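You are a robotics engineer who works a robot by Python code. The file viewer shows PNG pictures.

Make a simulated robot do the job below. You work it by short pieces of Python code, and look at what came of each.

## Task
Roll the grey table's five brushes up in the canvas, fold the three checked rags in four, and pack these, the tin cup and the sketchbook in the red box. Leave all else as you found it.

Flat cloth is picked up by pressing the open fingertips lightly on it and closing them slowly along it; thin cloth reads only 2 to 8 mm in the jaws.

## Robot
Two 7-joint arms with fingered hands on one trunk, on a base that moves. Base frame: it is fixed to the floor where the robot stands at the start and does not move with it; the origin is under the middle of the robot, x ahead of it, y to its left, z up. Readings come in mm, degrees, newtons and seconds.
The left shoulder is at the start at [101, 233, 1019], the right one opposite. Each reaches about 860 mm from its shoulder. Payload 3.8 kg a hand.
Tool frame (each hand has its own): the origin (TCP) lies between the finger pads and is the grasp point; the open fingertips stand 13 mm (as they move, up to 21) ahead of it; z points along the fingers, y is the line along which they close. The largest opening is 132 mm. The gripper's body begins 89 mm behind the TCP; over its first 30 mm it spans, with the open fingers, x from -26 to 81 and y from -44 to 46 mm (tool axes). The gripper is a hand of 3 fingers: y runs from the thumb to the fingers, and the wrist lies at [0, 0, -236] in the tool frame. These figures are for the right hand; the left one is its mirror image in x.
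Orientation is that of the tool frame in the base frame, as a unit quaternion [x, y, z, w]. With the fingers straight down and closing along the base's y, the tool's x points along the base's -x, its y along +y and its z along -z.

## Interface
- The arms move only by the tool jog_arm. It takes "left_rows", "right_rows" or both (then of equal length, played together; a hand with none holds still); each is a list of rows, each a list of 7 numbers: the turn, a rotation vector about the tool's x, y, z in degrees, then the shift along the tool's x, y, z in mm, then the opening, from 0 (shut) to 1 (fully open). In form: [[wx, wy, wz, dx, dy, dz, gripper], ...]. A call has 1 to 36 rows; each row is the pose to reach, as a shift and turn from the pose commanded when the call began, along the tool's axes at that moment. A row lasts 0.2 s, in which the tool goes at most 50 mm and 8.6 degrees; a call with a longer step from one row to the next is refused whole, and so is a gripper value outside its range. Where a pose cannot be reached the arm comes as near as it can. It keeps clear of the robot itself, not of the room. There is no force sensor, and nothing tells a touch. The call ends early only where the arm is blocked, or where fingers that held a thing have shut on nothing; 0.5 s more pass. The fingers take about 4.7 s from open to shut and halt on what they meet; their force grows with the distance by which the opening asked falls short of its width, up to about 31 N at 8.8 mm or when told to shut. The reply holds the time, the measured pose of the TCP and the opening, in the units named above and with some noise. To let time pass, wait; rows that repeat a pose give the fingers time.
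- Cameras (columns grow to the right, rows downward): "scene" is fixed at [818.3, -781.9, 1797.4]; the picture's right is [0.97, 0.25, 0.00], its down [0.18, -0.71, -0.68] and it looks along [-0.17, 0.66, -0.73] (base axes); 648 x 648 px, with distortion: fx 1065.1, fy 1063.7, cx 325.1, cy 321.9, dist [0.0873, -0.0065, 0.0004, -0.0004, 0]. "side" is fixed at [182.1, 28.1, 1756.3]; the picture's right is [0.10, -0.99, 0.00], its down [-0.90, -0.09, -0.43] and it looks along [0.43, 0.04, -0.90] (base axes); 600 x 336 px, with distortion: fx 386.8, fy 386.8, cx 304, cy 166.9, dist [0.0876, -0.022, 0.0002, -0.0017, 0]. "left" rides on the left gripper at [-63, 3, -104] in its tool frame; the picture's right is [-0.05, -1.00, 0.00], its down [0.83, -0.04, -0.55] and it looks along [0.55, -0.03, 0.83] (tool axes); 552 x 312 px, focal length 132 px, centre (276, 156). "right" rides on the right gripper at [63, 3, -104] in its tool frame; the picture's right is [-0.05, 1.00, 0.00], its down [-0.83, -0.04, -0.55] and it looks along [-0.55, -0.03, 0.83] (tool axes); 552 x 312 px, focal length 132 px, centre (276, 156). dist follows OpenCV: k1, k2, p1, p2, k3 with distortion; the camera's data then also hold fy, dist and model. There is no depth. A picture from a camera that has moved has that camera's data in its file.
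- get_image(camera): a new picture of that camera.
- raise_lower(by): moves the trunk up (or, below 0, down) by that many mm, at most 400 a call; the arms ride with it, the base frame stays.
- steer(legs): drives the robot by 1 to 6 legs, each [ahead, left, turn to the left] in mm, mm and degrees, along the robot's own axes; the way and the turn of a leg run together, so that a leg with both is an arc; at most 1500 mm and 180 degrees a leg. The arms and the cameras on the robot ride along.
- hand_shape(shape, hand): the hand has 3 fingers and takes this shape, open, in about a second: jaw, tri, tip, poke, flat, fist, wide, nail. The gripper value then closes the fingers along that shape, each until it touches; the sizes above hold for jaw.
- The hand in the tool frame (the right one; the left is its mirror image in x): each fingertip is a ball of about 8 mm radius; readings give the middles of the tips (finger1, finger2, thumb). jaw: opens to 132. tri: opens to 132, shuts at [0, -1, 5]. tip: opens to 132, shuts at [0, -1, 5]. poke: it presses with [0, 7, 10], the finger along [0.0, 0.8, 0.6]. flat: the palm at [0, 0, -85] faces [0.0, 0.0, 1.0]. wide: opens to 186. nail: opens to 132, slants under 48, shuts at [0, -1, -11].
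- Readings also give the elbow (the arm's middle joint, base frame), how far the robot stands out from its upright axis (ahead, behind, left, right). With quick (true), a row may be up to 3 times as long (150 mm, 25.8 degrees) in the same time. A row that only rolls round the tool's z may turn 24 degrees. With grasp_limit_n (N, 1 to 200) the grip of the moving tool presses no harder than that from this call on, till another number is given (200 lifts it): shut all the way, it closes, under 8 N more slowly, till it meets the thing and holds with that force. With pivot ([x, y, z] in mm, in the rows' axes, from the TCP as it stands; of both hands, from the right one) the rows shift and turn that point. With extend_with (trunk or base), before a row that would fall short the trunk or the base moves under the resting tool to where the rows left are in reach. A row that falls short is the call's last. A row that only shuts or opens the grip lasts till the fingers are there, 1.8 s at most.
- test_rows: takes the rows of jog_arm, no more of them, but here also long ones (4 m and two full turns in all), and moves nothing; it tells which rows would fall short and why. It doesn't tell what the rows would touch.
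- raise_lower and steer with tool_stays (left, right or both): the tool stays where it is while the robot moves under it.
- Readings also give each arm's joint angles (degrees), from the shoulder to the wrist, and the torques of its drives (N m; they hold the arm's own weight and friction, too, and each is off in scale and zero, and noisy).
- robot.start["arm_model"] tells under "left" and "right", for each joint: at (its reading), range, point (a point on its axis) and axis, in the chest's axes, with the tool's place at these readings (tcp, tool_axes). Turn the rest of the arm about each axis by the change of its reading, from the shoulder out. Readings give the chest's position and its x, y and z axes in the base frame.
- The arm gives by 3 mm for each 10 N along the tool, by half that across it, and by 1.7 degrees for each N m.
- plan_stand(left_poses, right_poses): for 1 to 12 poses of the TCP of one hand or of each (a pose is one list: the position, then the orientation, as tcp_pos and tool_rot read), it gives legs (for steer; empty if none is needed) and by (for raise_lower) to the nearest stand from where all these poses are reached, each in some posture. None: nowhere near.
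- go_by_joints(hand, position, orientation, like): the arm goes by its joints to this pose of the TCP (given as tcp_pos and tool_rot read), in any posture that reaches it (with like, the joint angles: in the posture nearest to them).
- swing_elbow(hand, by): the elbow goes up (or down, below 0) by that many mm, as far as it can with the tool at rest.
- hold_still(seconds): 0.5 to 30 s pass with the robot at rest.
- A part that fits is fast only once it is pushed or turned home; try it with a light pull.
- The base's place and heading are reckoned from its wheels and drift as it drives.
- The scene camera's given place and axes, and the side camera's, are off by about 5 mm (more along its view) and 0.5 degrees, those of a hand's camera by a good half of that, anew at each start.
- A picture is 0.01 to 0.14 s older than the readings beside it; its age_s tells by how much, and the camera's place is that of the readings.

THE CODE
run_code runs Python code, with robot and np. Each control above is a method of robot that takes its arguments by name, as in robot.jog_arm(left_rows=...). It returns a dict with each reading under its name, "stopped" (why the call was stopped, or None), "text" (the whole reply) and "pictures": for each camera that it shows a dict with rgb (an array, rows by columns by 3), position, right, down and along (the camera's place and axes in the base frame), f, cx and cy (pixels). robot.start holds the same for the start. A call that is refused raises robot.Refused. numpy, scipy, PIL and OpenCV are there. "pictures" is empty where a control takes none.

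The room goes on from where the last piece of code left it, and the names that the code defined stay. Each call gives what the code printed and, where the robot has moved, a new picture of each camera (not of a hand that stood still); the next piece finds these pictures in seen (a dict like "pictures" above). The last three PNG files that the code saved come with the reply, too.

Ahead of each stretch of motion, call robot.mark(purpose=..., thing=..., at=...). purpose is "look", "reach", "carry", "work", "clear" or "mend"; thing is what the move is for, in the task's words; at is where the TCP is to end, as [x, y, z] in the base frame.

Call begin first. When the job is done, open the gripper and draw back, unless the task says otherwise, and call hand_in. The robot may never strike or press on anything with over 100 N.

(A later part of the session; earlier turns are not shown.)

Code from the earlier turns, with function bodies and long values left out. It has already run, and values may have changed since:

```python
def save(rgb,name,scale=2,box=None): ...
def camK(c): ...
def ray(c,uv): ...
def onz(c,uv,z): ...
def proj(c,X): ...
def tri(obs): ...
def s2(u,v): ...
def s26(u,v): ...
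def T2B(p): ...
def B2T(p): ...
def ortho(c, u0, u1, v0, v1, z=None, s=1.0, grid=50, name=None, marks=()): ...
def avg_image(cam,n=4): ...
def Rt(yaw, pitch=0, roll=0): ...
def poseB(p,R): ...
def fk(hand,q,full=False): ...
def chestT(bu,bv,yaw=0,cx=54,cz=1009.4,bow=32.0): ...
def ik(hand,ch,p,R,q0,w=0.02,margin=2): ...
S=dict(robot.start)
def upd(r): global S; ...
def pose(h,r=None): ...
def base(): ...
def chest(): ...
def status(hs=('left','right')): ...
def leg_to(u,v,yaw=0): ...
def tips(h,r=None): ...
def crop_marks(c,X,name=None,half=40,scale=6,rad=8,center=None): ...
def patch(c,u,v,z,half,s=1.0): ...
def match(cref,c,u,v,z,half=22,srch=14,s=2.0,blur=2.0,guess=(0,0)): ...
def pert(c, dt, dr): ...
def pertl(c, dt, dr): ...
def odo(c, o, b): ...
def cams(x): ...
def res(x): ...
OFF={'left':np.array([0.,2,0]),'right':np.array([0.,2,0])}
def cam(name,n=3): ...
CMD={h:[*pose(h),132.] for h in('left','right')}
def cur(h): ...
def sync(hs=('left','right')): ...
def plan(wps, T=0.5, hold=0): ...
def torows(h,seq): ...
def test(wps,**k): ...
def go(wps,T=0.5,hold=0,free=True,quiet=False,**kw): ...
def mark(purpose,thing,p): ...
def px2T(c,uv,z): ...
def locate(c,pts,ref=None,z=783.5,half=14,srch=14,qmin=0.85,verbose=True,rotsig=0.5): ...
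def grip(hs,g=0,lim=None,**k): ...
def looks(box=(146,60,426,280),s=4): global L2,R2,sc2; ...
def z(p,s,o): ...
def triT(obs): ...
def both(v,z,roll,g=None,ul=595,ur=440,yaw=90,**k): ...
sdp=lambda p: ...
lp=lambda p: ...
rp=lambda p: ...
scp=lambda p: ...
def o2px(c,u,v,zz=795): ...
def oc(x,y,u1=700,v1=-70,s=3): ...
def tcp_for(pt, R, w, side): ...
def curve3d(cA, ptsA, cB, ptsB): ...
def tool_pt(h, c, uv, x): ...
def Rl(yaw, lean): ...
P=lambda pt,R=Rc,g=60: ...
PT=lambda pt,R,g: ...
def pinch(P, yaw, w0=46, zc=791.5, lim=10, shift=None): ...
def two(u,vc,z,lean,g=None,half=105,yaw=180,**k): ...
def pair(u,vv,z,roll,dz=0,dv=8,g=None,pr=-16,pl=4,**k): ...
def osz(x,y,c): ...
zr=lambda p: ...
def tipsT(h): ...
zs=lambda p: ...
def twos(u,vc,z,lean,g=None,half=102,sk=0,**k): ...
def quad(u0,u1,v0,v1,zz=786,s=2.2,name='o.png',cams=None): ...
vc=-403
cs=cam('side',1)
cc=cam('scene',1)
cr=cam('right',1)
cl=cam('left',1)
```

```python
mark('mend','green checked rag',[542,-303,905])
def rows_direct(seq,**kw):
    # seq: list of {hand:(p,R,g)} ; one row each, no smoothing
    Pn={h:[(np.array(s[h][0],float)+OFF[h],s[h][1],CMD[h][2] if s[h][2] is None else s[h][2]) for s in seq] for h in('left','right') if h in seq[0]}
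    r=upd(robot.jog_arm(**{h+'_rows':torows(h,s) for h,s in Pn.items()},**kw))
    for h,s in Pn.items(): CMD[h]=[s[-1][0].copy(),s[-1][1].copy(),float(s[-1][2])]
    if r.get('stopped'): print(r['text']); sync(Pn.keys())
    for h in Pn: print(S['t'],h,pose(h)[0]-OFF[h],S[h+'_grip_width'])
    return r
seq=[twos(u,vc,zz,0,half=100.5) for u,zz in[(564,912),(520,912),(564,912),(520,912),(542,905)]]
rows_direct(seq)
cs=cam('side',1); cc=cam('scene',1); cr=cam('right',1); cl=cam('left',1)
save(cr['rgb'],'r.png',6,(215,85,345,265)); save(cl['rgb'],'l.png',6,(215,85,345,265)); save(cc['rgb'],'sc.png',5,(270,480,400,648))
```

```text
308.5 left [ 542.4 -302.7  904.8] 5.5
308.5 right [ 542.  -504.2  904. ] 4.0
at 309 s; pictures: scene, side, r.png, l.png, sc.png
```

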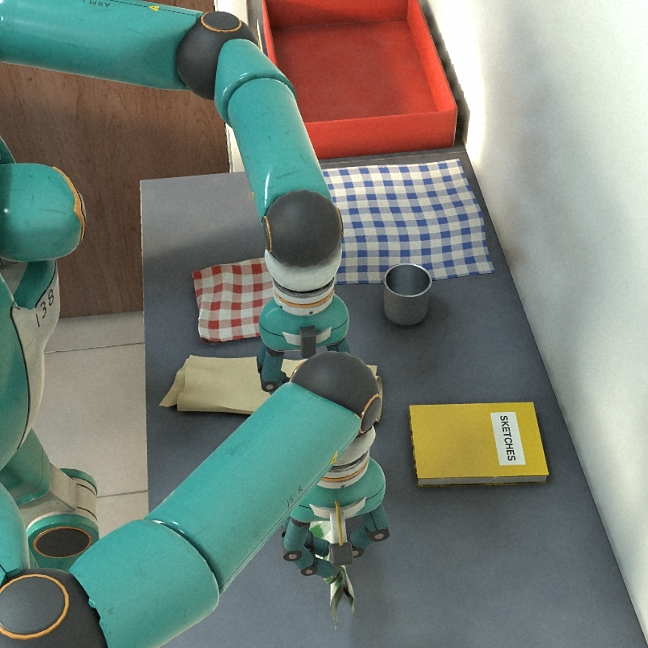

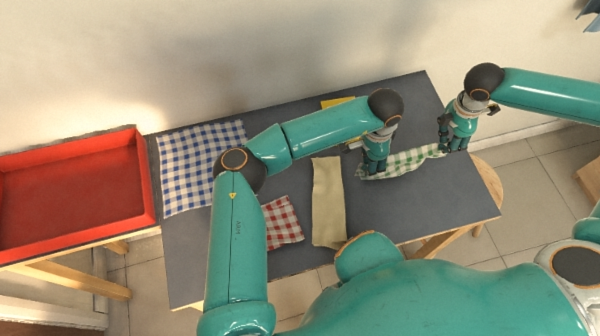

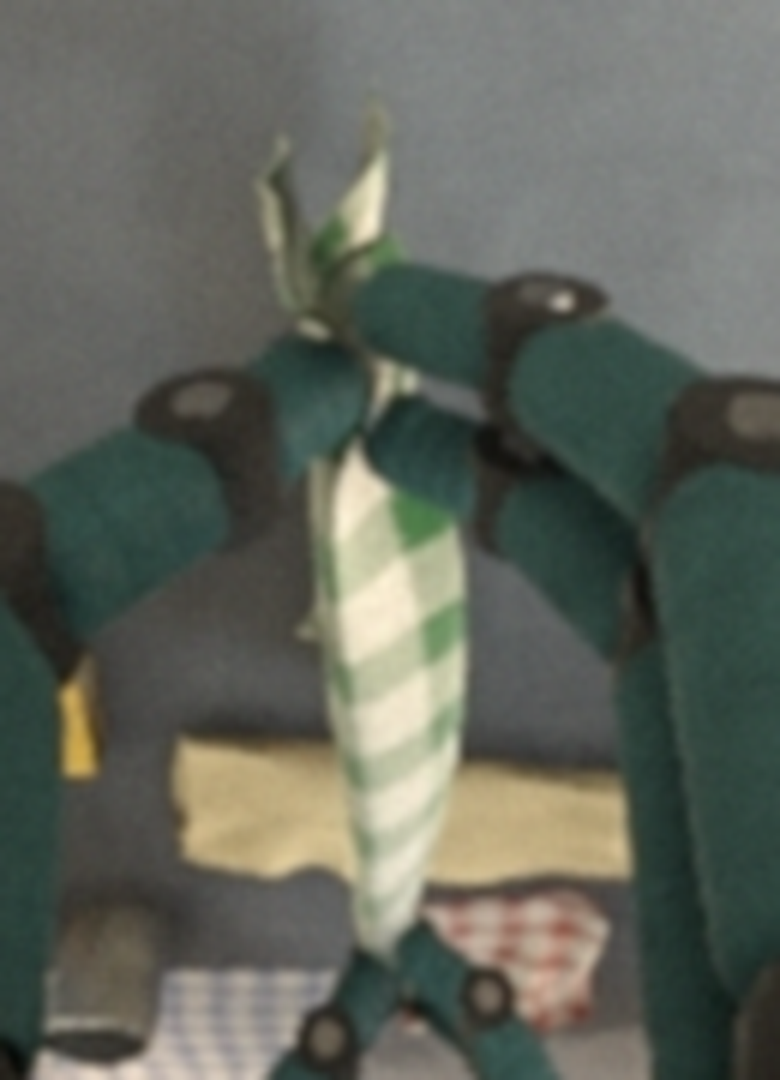

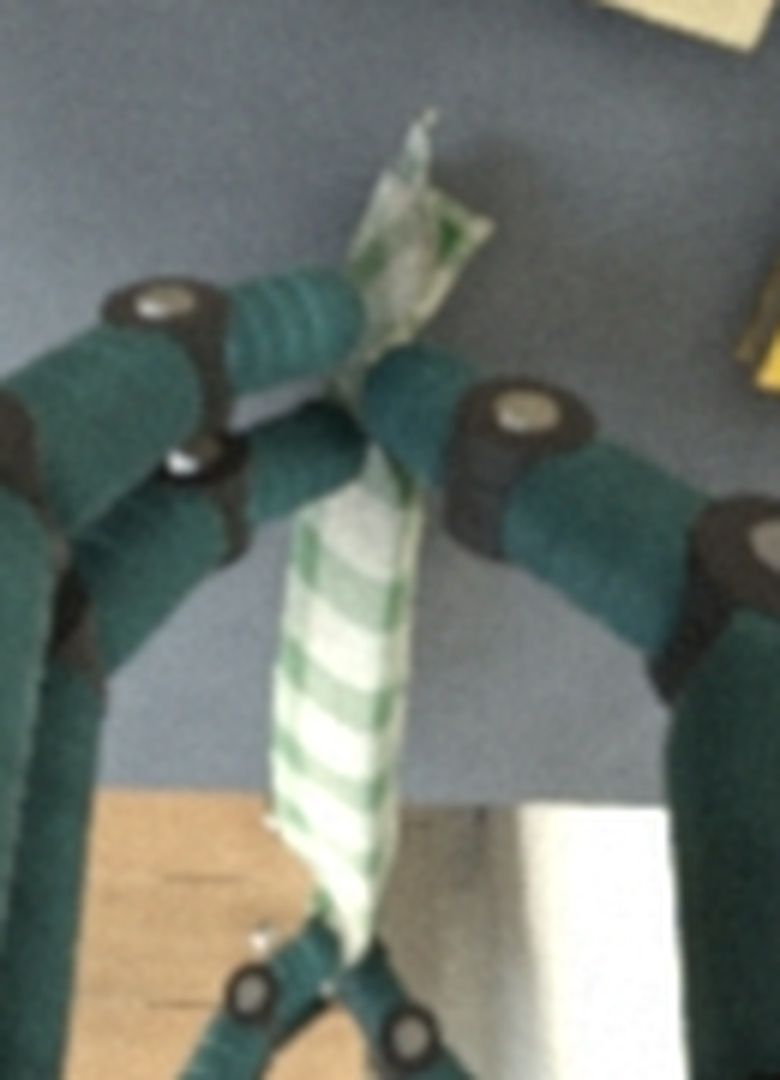

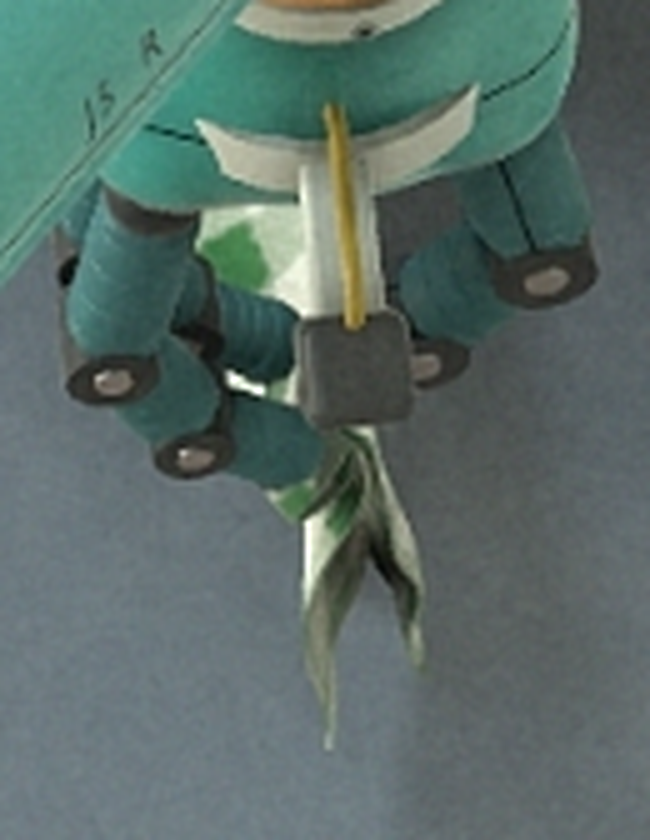

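```python
print(triT([(cc,z((330,748),5,(270,480))),(cr,z((378,95),6,(215,85)))]))
print(triT([(cc,z((420,667),5,(270,480))),(cr,z((282,135),6,(215,85)))]))
for zz in (810,820,830,840):
    print(zz,px2T(cl,z((432,110),6,(215,85)),zz).round(),px2T(cl,z((493,225),6,(215,85)),zz).round(),px2T(cr,z((298,632),6,(215,85)),zz).round(), px2T(cr,z((282,135),6,(215,85)),zz).round(),px2T(cr,z((378,95),6,(215,85)),zz).round())
print(triT([(cl,z((493,225),6,(215,85))),(cr,z((298,632),6,(215,85)))]))
save(cs['rgb'],'s.png',9,(345,120,465,195))
```

```text
(array([ 539.8, -528.2,  803. ]), [0.9, 0.9])
(array([ 560. , -524.8,  824.6]), [0.8, 0.8])
810 [ 555. -281.  810.] [ 573. -309.  810.] [ 576. -349.  810.] [ 563. -521.  810.] [ 539. -529.  810.]
820 [ 554. -279.  820.] [ 571. -305.  820.] [ 574. -360.  820.] [ 561. -524.  820.] [ 539. -531.  820.]
830 [ 553. -277.  830.] [ 570. -302.  830.] [ 572. -371.  830.] [ 560. -526.  830.] [ 539. -533.  830.]
840 [ 552. -275.  840.] [ 568. -298.  840.] [ 571. -381.  840.] [ 559. -528.  840.] [ 539. -535.  840.]
(array([ 579.7, -318.2,  782.1]), [1.5, 1.5])
at 309 s; pictures: s.png
```

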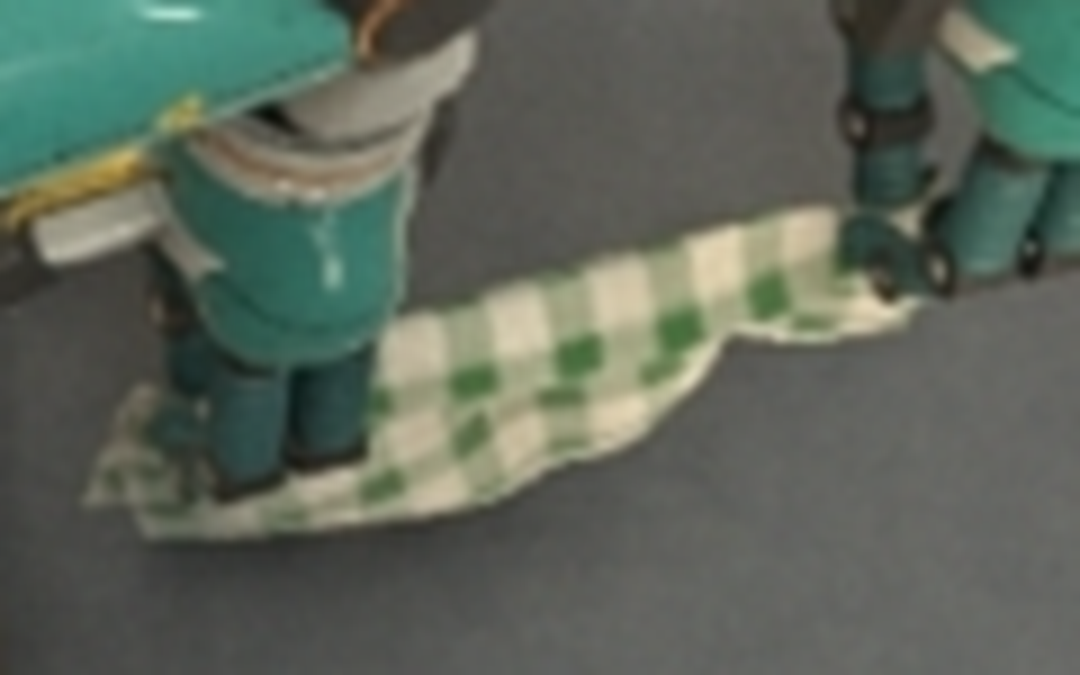

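```python
zs=lambda p:z(p,9,(345,120))
for a_,b_ in[((145,385),(493,225)),((85,500),(432,110)),((145,540),(432,110)),((85,500),(493,225))]:
    print(a_,b_,triT([(cs,zs(a_)),(cl,z(b_,6,(215,85)))]))
cl=cam('left',1); save(cl['rgb'],'l.png',12,(255,95,315,165))
```

```text
(145, 385) (493, 225) (array([ 567.8, -300.3,  847.6]), [4.6, 4.6])
(85, 500) (432, 110) (array([ 554.5, -283.6,  810.1]), [2.1, 2.1])
(145, 540) (432, 110) (array([ 557. , -301.7,  761.1]), [10.1, 10.1])
(85, 500) (493, 225) (array([ 573.5, -306.7,  777.8]), [13.1, 13.1])
at 310 s; pictures: l.png
```

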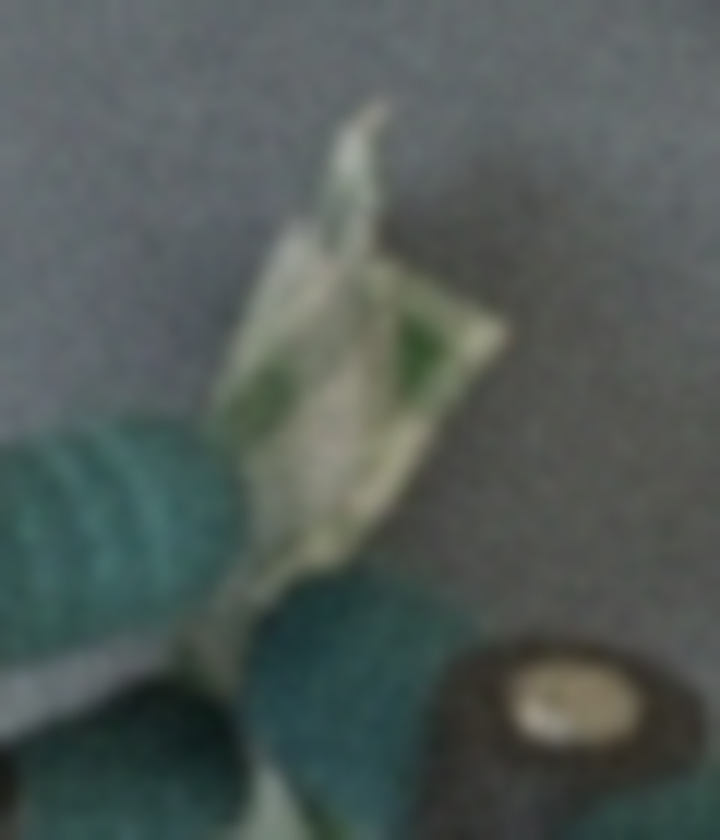

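```python
mark('work','green checked rag',[462,-303,800])
hh=100.5
go([twos(544,vc,888,1,half=hh,v=80),twos(528,vc,866,2,half=hh,v=80),twos(494,vc,832,2,half=hh,v=90),twos(464,vc,806,0,half=hh,v=80),twos(460,vc,799,-1,half=hh,v=50)],T=0.3)
cs=cam('side',3); cc=cam('scene',3); cr=cam('right',3); cl=cam('left',3)
quad(380,600,-560,-250)
save(cr['rgb'],'r.png',2); save(cl['rgb'],'l.png',2)
```

```text
t=312.6 rows=10 left at [ 460.1 -303.1  799.3] err [ 0.1 -0.6  0.3] [-0.3 -0.2  0. ] w 5.5 tips [[-11.6, 8.6, 4.5], [11.6, 6.7, 4.7], [0.0, -7.9, 2.4]] q [81.1, 11.8, -79.8, 91.0, -108.9, 84.6, 96.2]
t=312.6 rows=10 right at [ 460.3 -504.5  799.1] err [ 0.3 -1.   0.1] [ 0.1 -0.4 -0.1] w 4.0 tips [[11.1, 7.4, 4.2], [-12.7, 6.9, 4.5], [-0.9, -7.3, 1.9]] q [55.3, 80.4, -70.6, 124.2, 72.2, -69.2, -121.0]
at 313 s; pictures: scene, right, left, side, o.png, r.png, l.png
```

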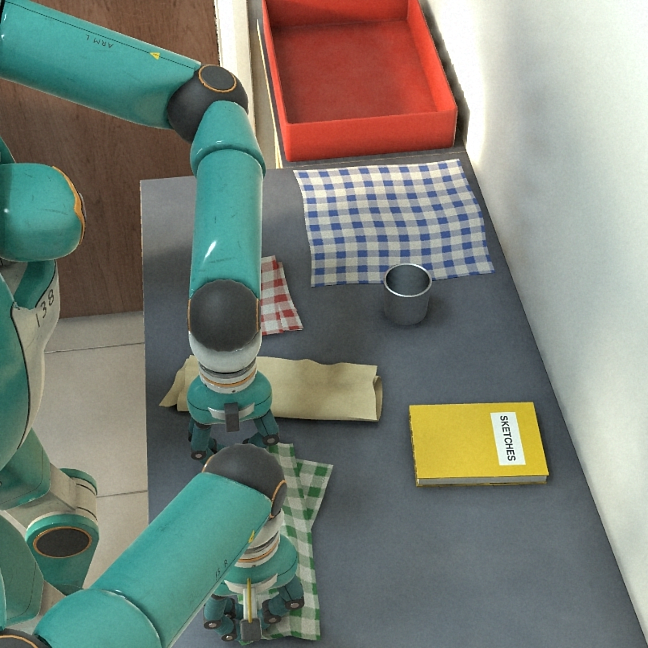

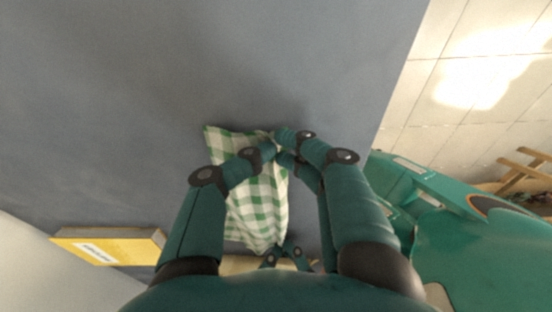

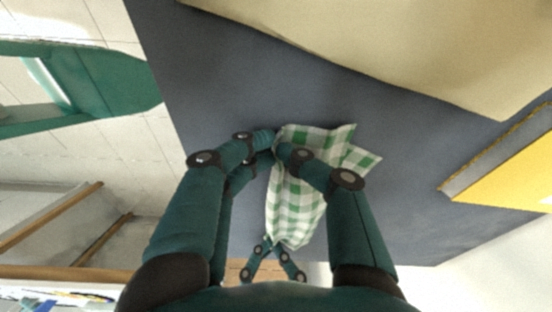

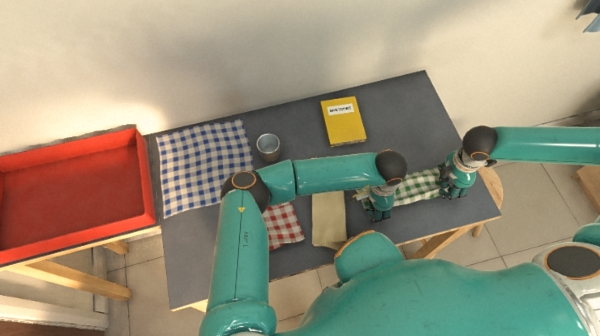

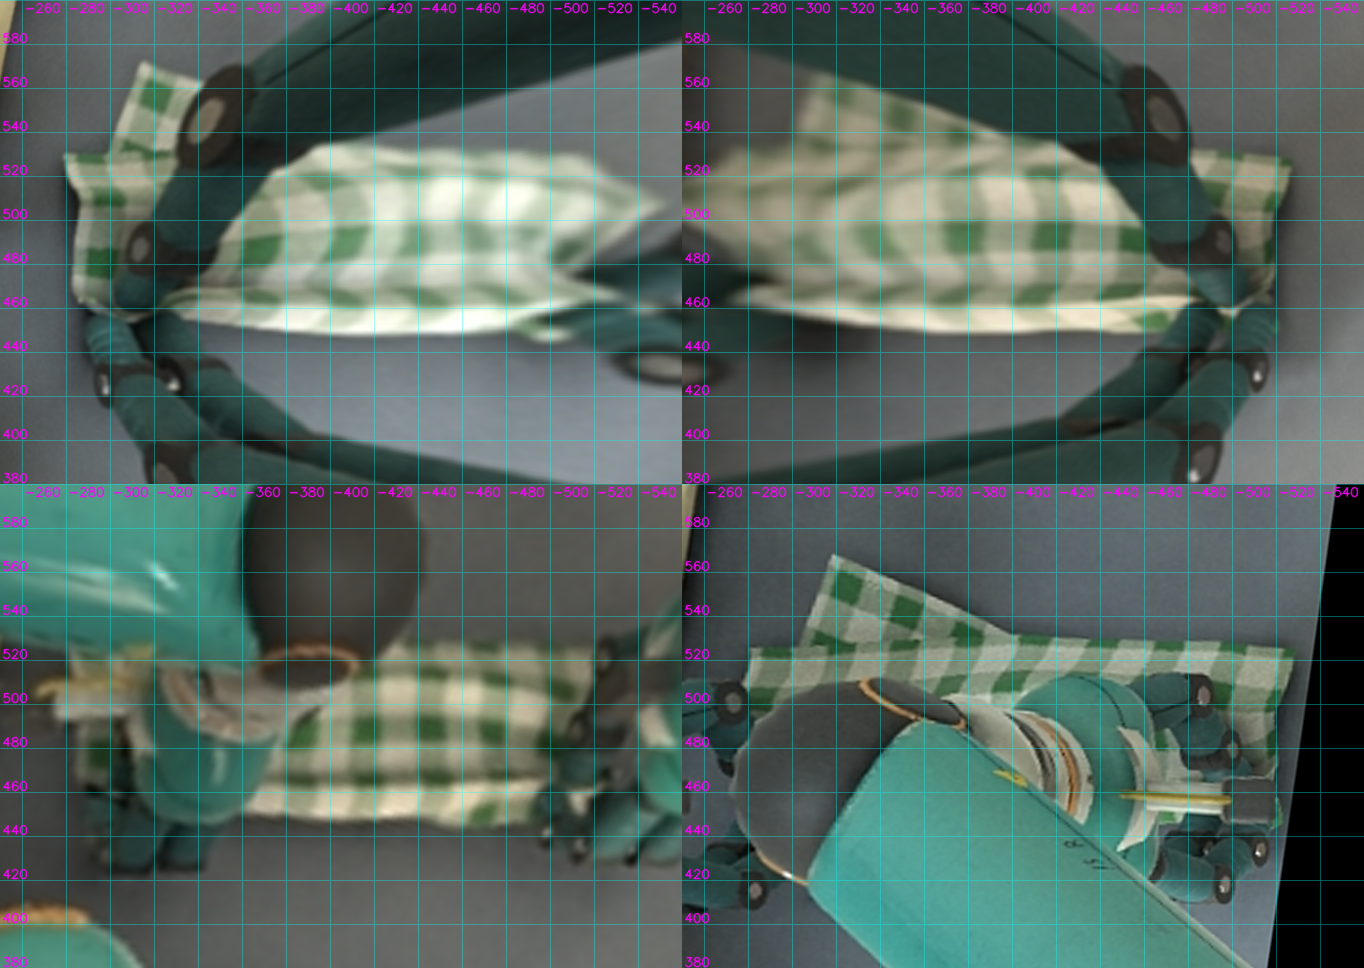

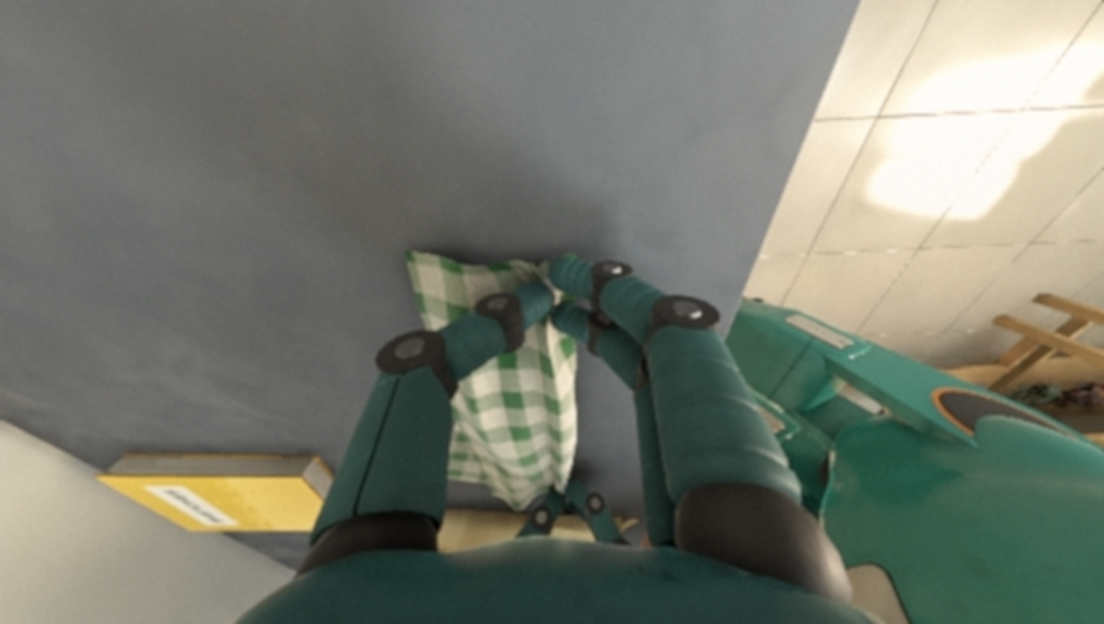

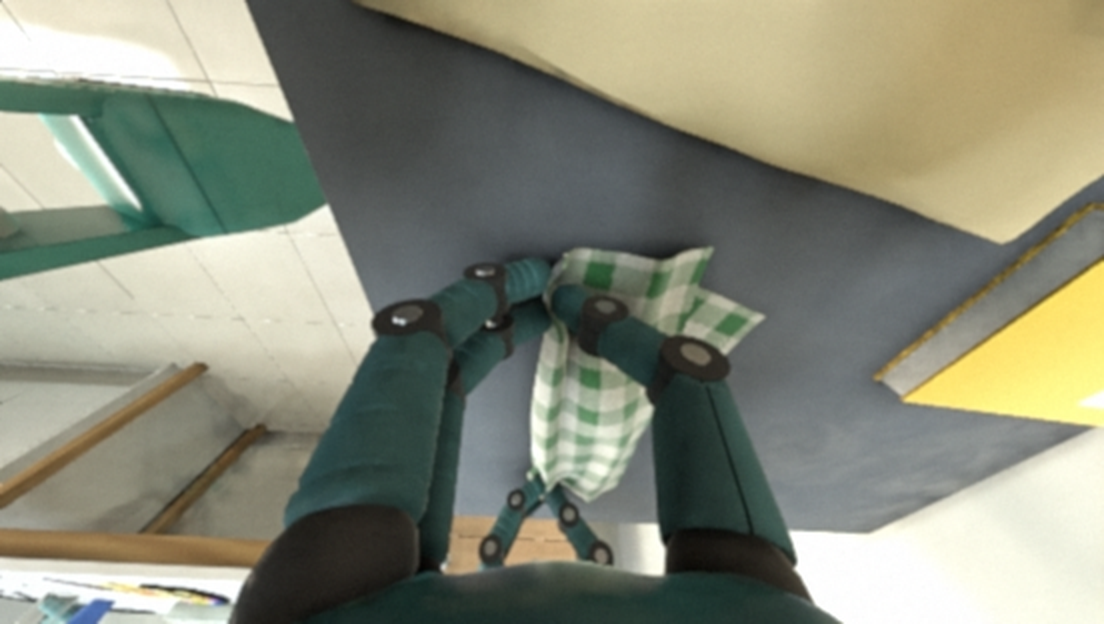

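```python
mark('mend','green checked rag',[490,-303,835])
for h in('left','right'): CMD[h][2]=float(S[h+'_grip_width'])
go([twos(452,vc,802,0,g=26,half=hh,t=0.75),twos(456,vc,830,-1.5,g=32,half=hh,v=110),twos(490,vc,838,-1.5,g=34,half=hh,v=110)],T=0.3)
cs=cam('side',3); cc=cam('scene',3); cr=cam('right',3); cl=cam('left',3)
quad(380,600,-560,-250)
save(cr['rgb'],'r.png',7,(215,100,340,245)); save(cl['rgb'],'l.png',7,(225,95,350,245))
```

```text
t=314.8 rows=9 left at [ 490.1 -302.8  838. ] err [ 0.1 -0.3  0. ] [-0.   0.2  0. ] w 32.7 tips [[-12.3, 24.9, 4.4], [12.8, 24.8, 4.5], [0.0, -26.0, 3.9]] q [84.8, 13.2, -75.6, 87.6, -103.9, 87.3, 91.3]
t=314.8 rows=9 right at [ 490.1 -503.6  837.3] err [ 0.1 -0.1 -0.7] [ 0.1  0.2 -0.1] w 33.8 tips [[11.8, 24.8, 4.8], [-12.2, 23.7, 5.3], [0.0, -25.7, 4.0]] q [62.0, 80.3, -69.5, 120.6, 80.5, -73.5, -124.9]
at 315 s; pictures: scene, right, left, side, o.png, r.png, l.png
```

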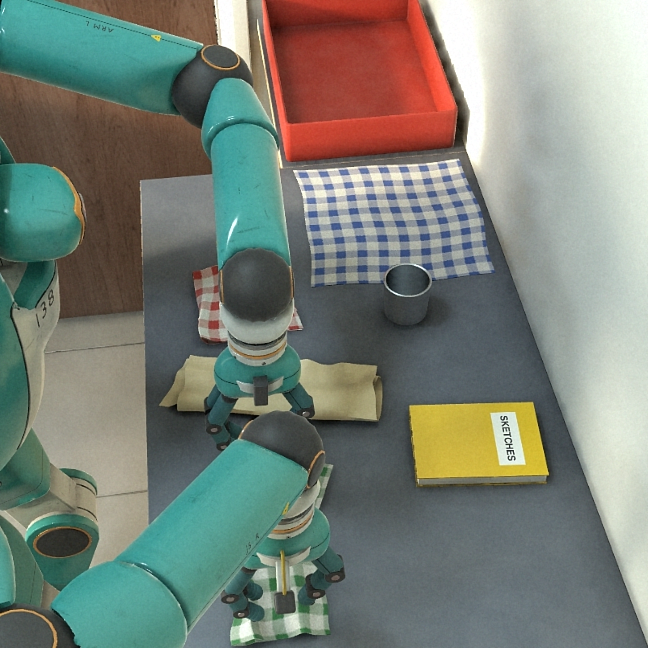

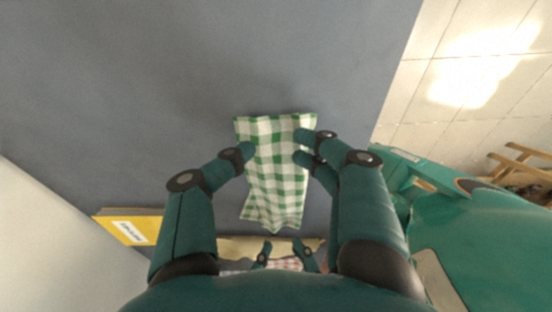

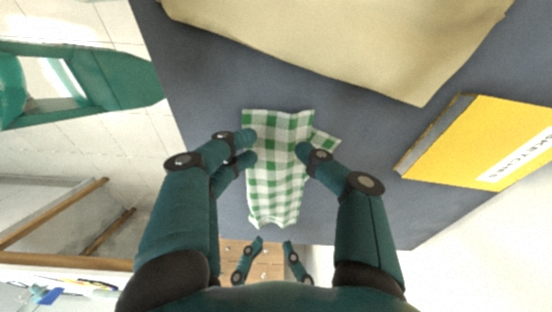

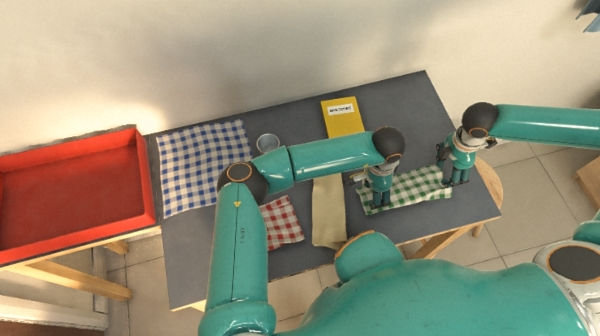

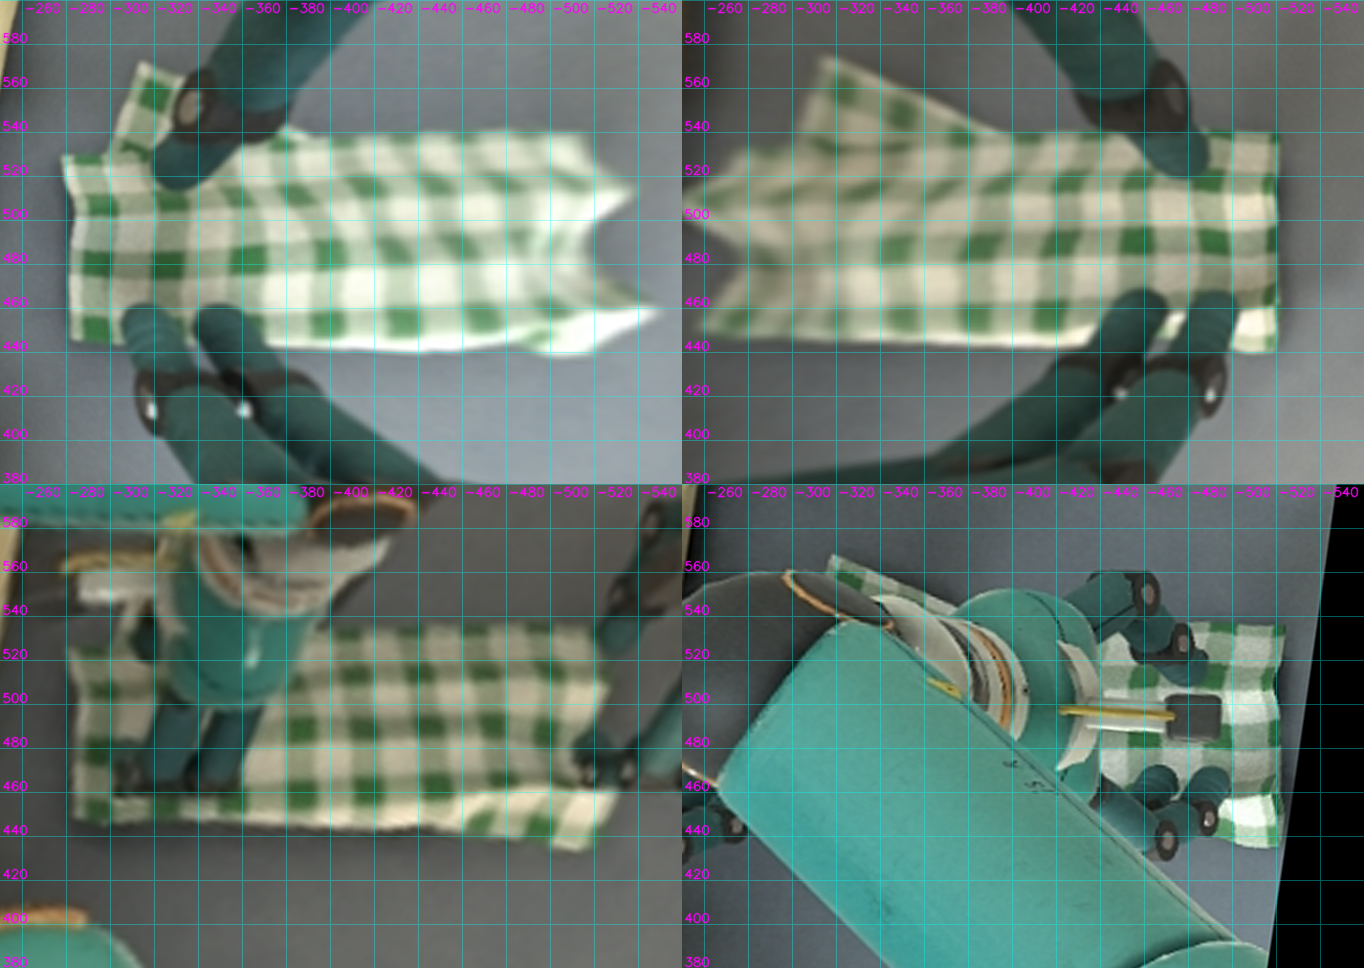

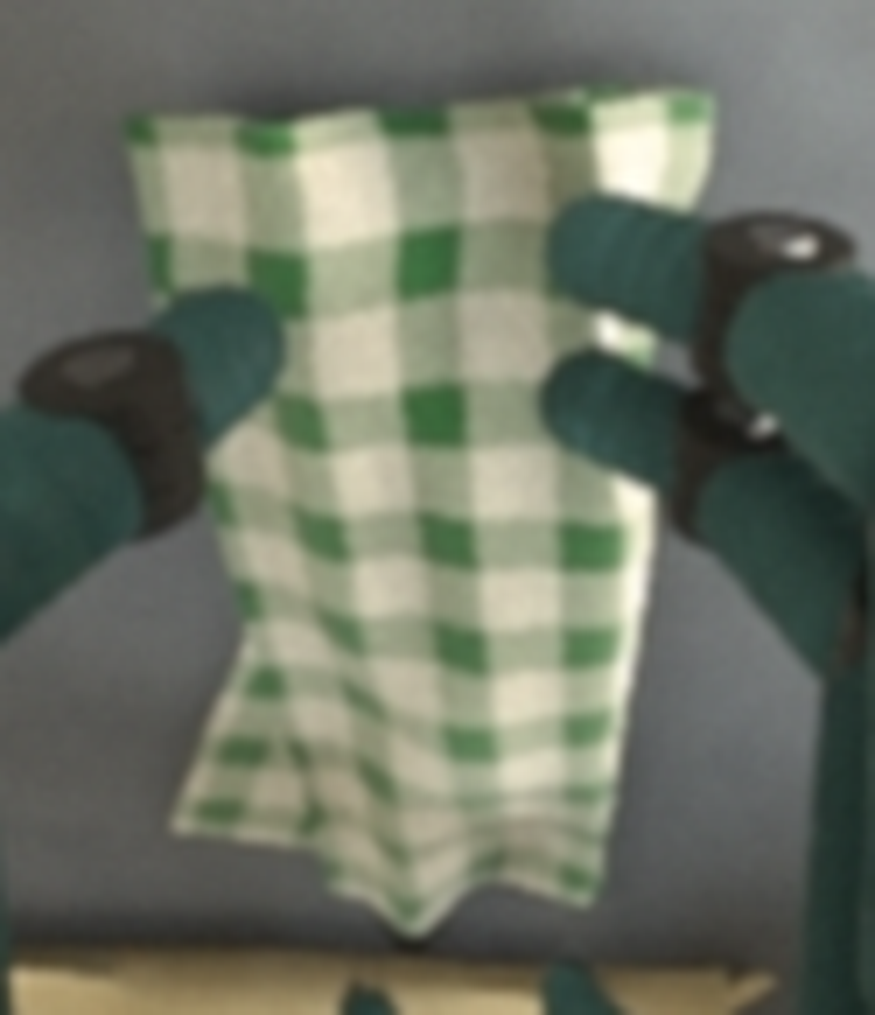

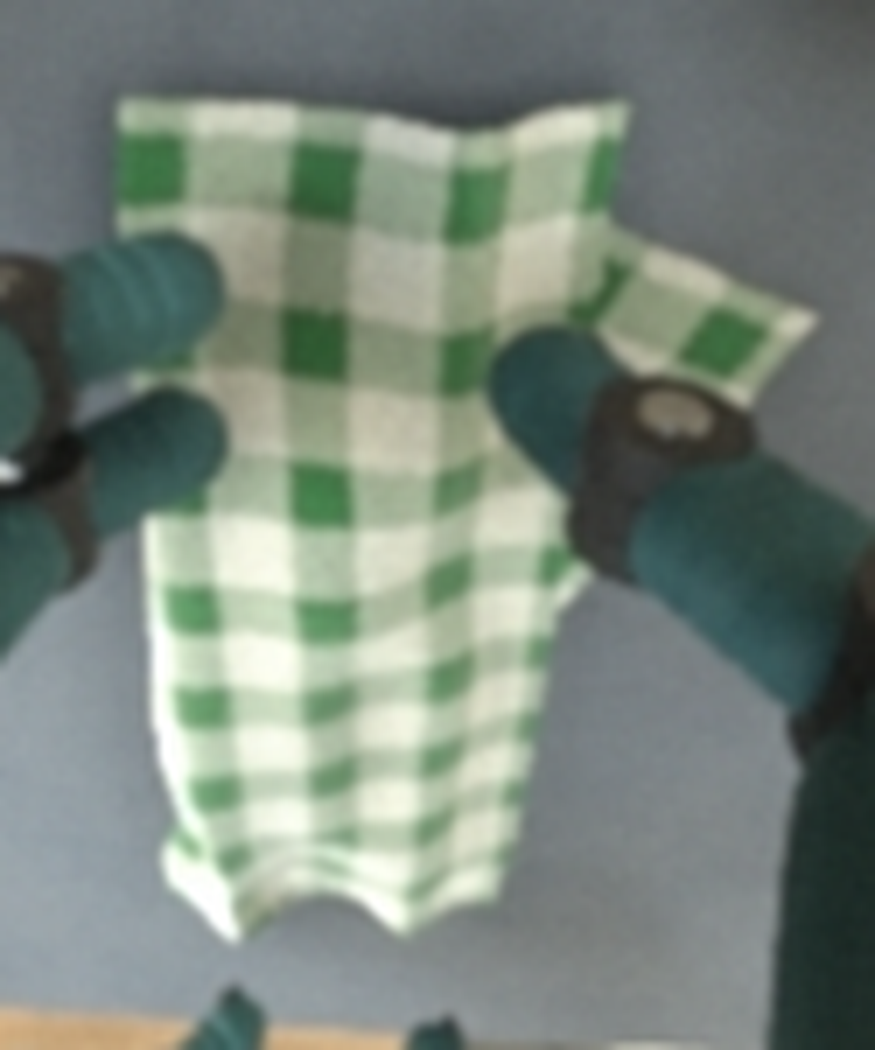

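```python
mark('mend','green checked rag',[499,-298,796])
go([{'left':([499,-298,806],Rl(184,-1.5),32),'right':([508,-501,806],Rl(180,-1.5),32),'v':80}],T=0.3)
r=pinch({'left':(499,-298),'right':(508,-501)},{'left':184,'right':180},w0=32,zc=795)
cr=cam('right',3); cl=cam('left',3)
save(cr['rgb'],'r.png',6,(200,100,360,230)); save(cl['rgb'],'l.png',6,(220,100,390,230))
```

```text
t=316.1 rows=4 left at [ 499.5 -298.4  806.3] err [ 0.5 -0.4  0.3] [-0.   0.2  0.1] w 31.9 tips [[-12.6, 23.4, 5.3], [12.0, 23.7, 5.5], [0.0, -26.0, 3.9]] q [82.1, 12.6, -77.5, 84.3, -106.3, 84.5, 92.5]
t=316.1 rows=4 right at [ 507.8 -501.3  805.9] err [-0.2 -0.3 -0.1] [ 0.1  0.2 -0.1] w 32.7 tips [[12.4, 24.6, 5.4], [-12.2, 23.7, 5.3], [0.7, -25.2, 4.4]] q [60.6, 75.5, -70.8, 114.5, 77.6, -72.0, -126.4]
t=316.9 rows=3 left at [ 499.3 -298.1  796.7] err [ 0.3 -0.1  1.7] [-0.1  0.1  0.1] w 32.1 tips [[-12.6, 23.4, 5.3], [12.0, 23.7, 5.5], [-0.1, -25.1, 4.1]] q [81.3, 12.3, -78.2, 83.5, -107.0, 83.6, 92.2]
t=316.9 rows=3 right at [ 508.1 -500.7  796. ] err [0.1 0.3 1. ] [ 0.2  0.2 -0.1] w 32.7 tips [[12.4, 24.6, 5.4], [-12.2, 23.7, 5.3], [0.7, -25.2, 4.4]] q [59.8, 74.6, -71.3, 113.5, 76.7, -71.1, -126.6]
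t=318.3 rows=4 left at [ 498.4 -298.   795.4] err [-0.6  0.   0.4] [ 0.1 -0.   0.1] w 14.4 tips [[-11.7, 11.1, 2.4], [12.4, 10.8, 3.2], [-0.2, -10.5, 1.2]] q [81.0, 12.0, -77.6, 81.9, -105.4, 83.8, 90.5]
t=318.3 rows=4 right at [ 508.5 -501.3  795.6] err [ 0.5 -0.3  0.6] [-0.1 -0.3 -0.1] w 15.0 tips [[12.1, 10.6, 2.8], [-11.6, 12.7, 4.4], [-0.2, -9.3, 1.3]] q [60.3, 73.8, -71.4, 112.1, 78.1, -72.4, -127.6]
t=319.1 rows=1 left at [ 498.4 -298.   795.6] err [-0.6  0.   0.6] [ 0.1 -0.  -0. ] w 10.3 tips [[-11.5, 12.1, 5.5], [12.2, 10.0, 4.4], [-0.2, -10.2, 2.0]] q [81.1, 12.0, -77.6, 82.0, -105.5, 83.8, 90.5]
t=319.1 rows=1 right at [ 508.2 -500.7  796.2] err [0.2 0.3 1.2] [-0.1 -0.3 -0.1] w 10.6 tips [[12.1, 8.7, 3.8], [-12.5, 11.0, 3.8], [-0.3, -8.1, 0.6]] q [60.4, 73.8, -71.4, 112.2, 78.2, -72.4, -127.6]
at 319 s; pictures: scene, right, left, side, r.png, l.png
```

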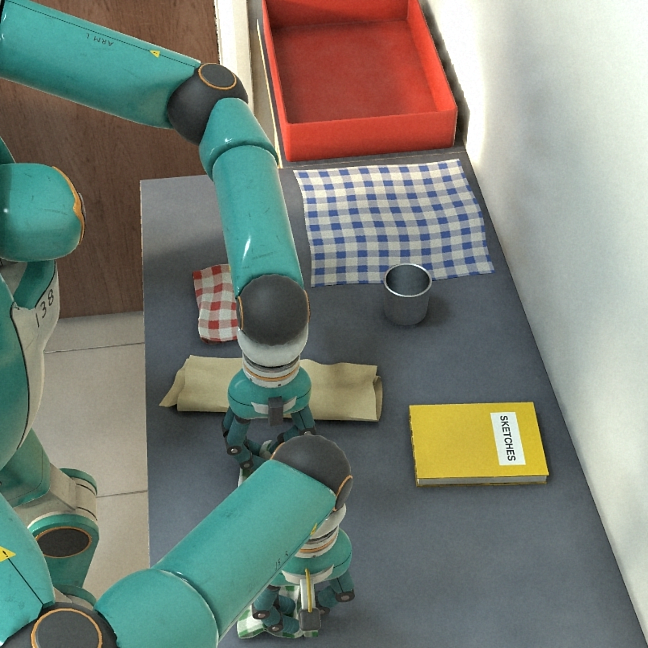

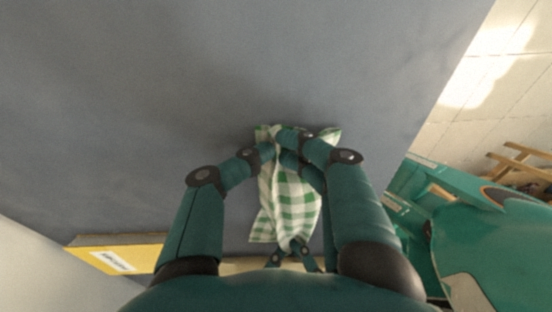

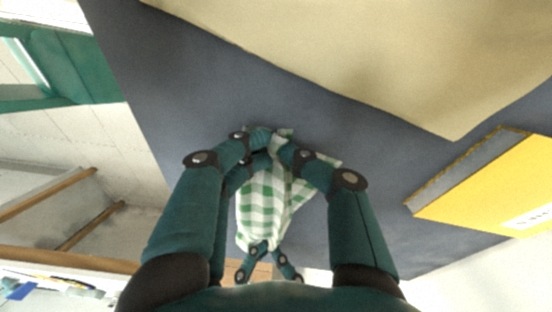

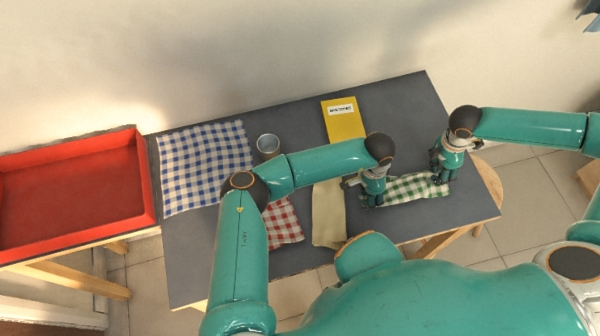

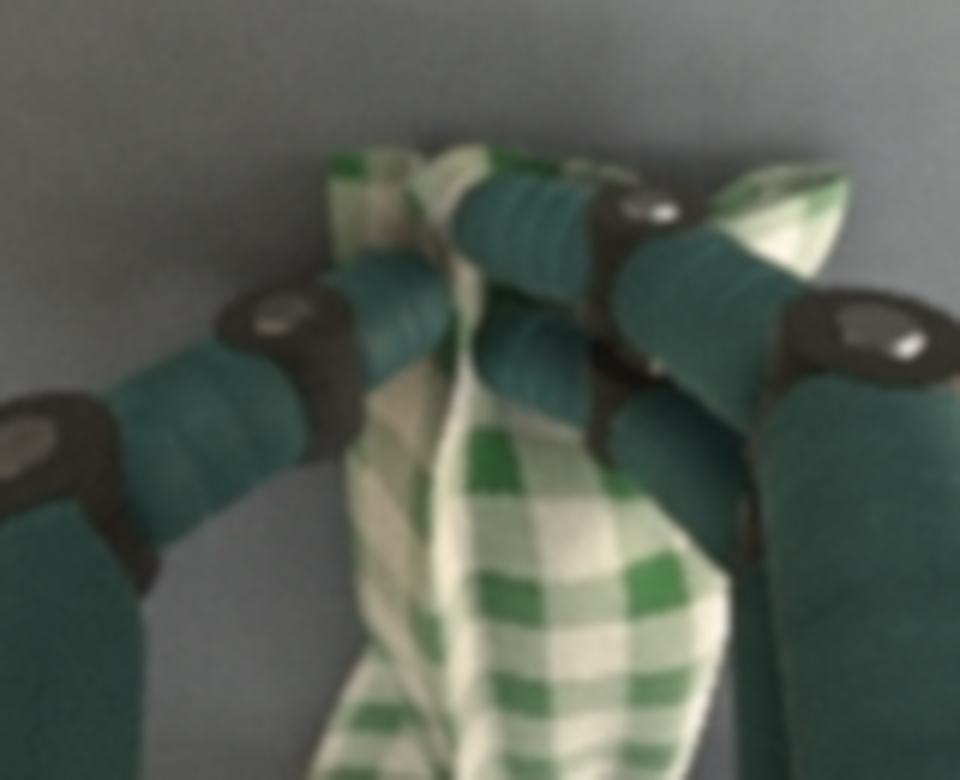

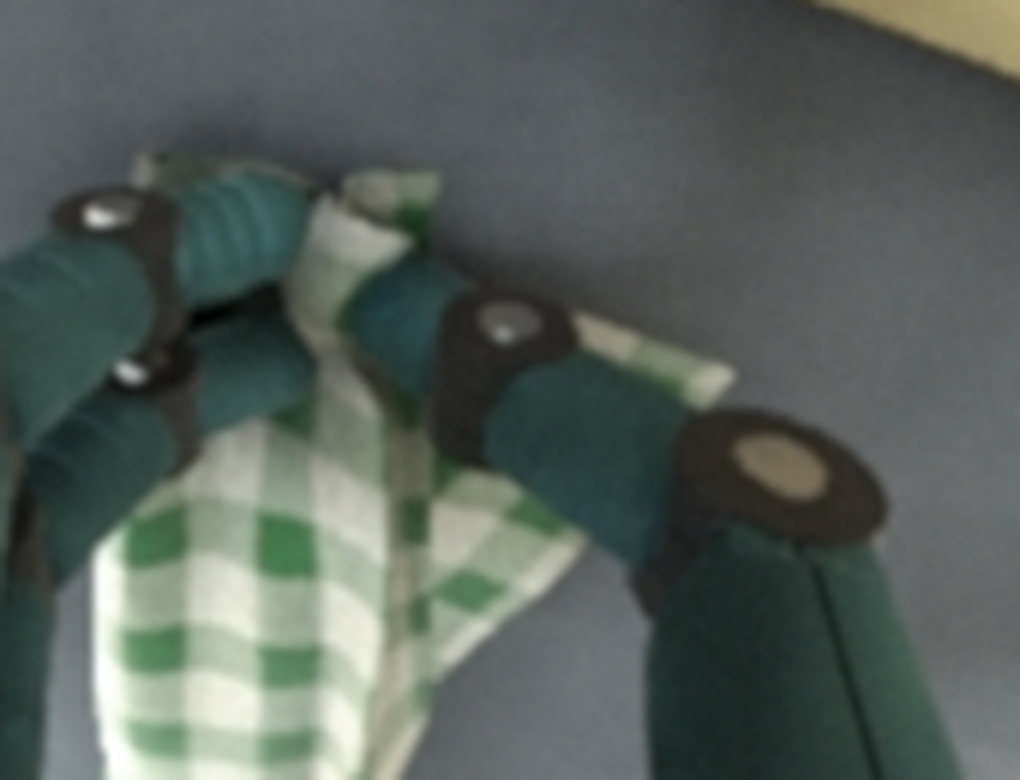

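```python
vc=-402; hh=101.5
w=[twos(490,vc,860,-2,half=hh,sk=-2,v=130),twos(450,vc,950,-6,half=hh,v=150),twos(410,vc,1012,-10,half=hh,v=130)]
w_lay=[twos(400,vc,990,-10,half=hh,v=80),twos(440,vc,970,-8,half=hh,v=90),twos(520,vc,885,-4,half=hh,v=110),twos(600,vc,805,-2,half=hh,v=110)]
r=test(w+w_lay)
if 'every row' in r['text']:
    mark('mend','green checked rag',[410,-300,1012])
    go(w,T=0.4)
    cs=cam('side',1); cc=cam('scene',1); cr=cam('right',1); cl=cam('left',1)
    save(cr['rgb'],'r.png',5,(215,75,345,265)); save(cl['rgb'],'l.png',5,(215,75,345,265)); save(cs['rgb'],'s.png',6,(350,130,510,250))
```

```text
26 rows: every row is in reach
left fingertips at the last pose, as now bent (base frame): [[655.0, -43.0, 803.0], [666.0, -64.0, 804.0], [680.0, -46.0, 805.0]]
right fingertips at the last pose, as now bent (base frame): [[741.0, -254.0, 802.0], [730.0, -233.0, 801.0], [753.0, -236.0, 804.0]]
t=321.9 rows=11 left at [ 409.8 -300.8 1012.3] err [-0.2 -0.3  0.3] [-0.   0.1  0. ] w 6.7 tips [[-11.5, 10.7, 4.3], [11.8, 7.9, 4.4], [0.0, -8.4, 2.6]] q [98.3, 16.7, -61.7, 99.6, -79.8, 98.9, 104.8]
t=321.9 rows=11 right at [ 409.3 -503.4 1011.9] err [-0.7  0.1 -0.1] [-0.3  0.1  0. ] w 3.2 tips [[11.9, 7.0, 4.2], [-12.3, 8.6, 4.4], [0.7, -7.2, 2.7]] q [75.1, 95.7, -55.7, 133.2, 111.5, -92.6, -123.9]
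at 322 s; pictures: scene, right, left, side, r.png, l.png, s.png
```

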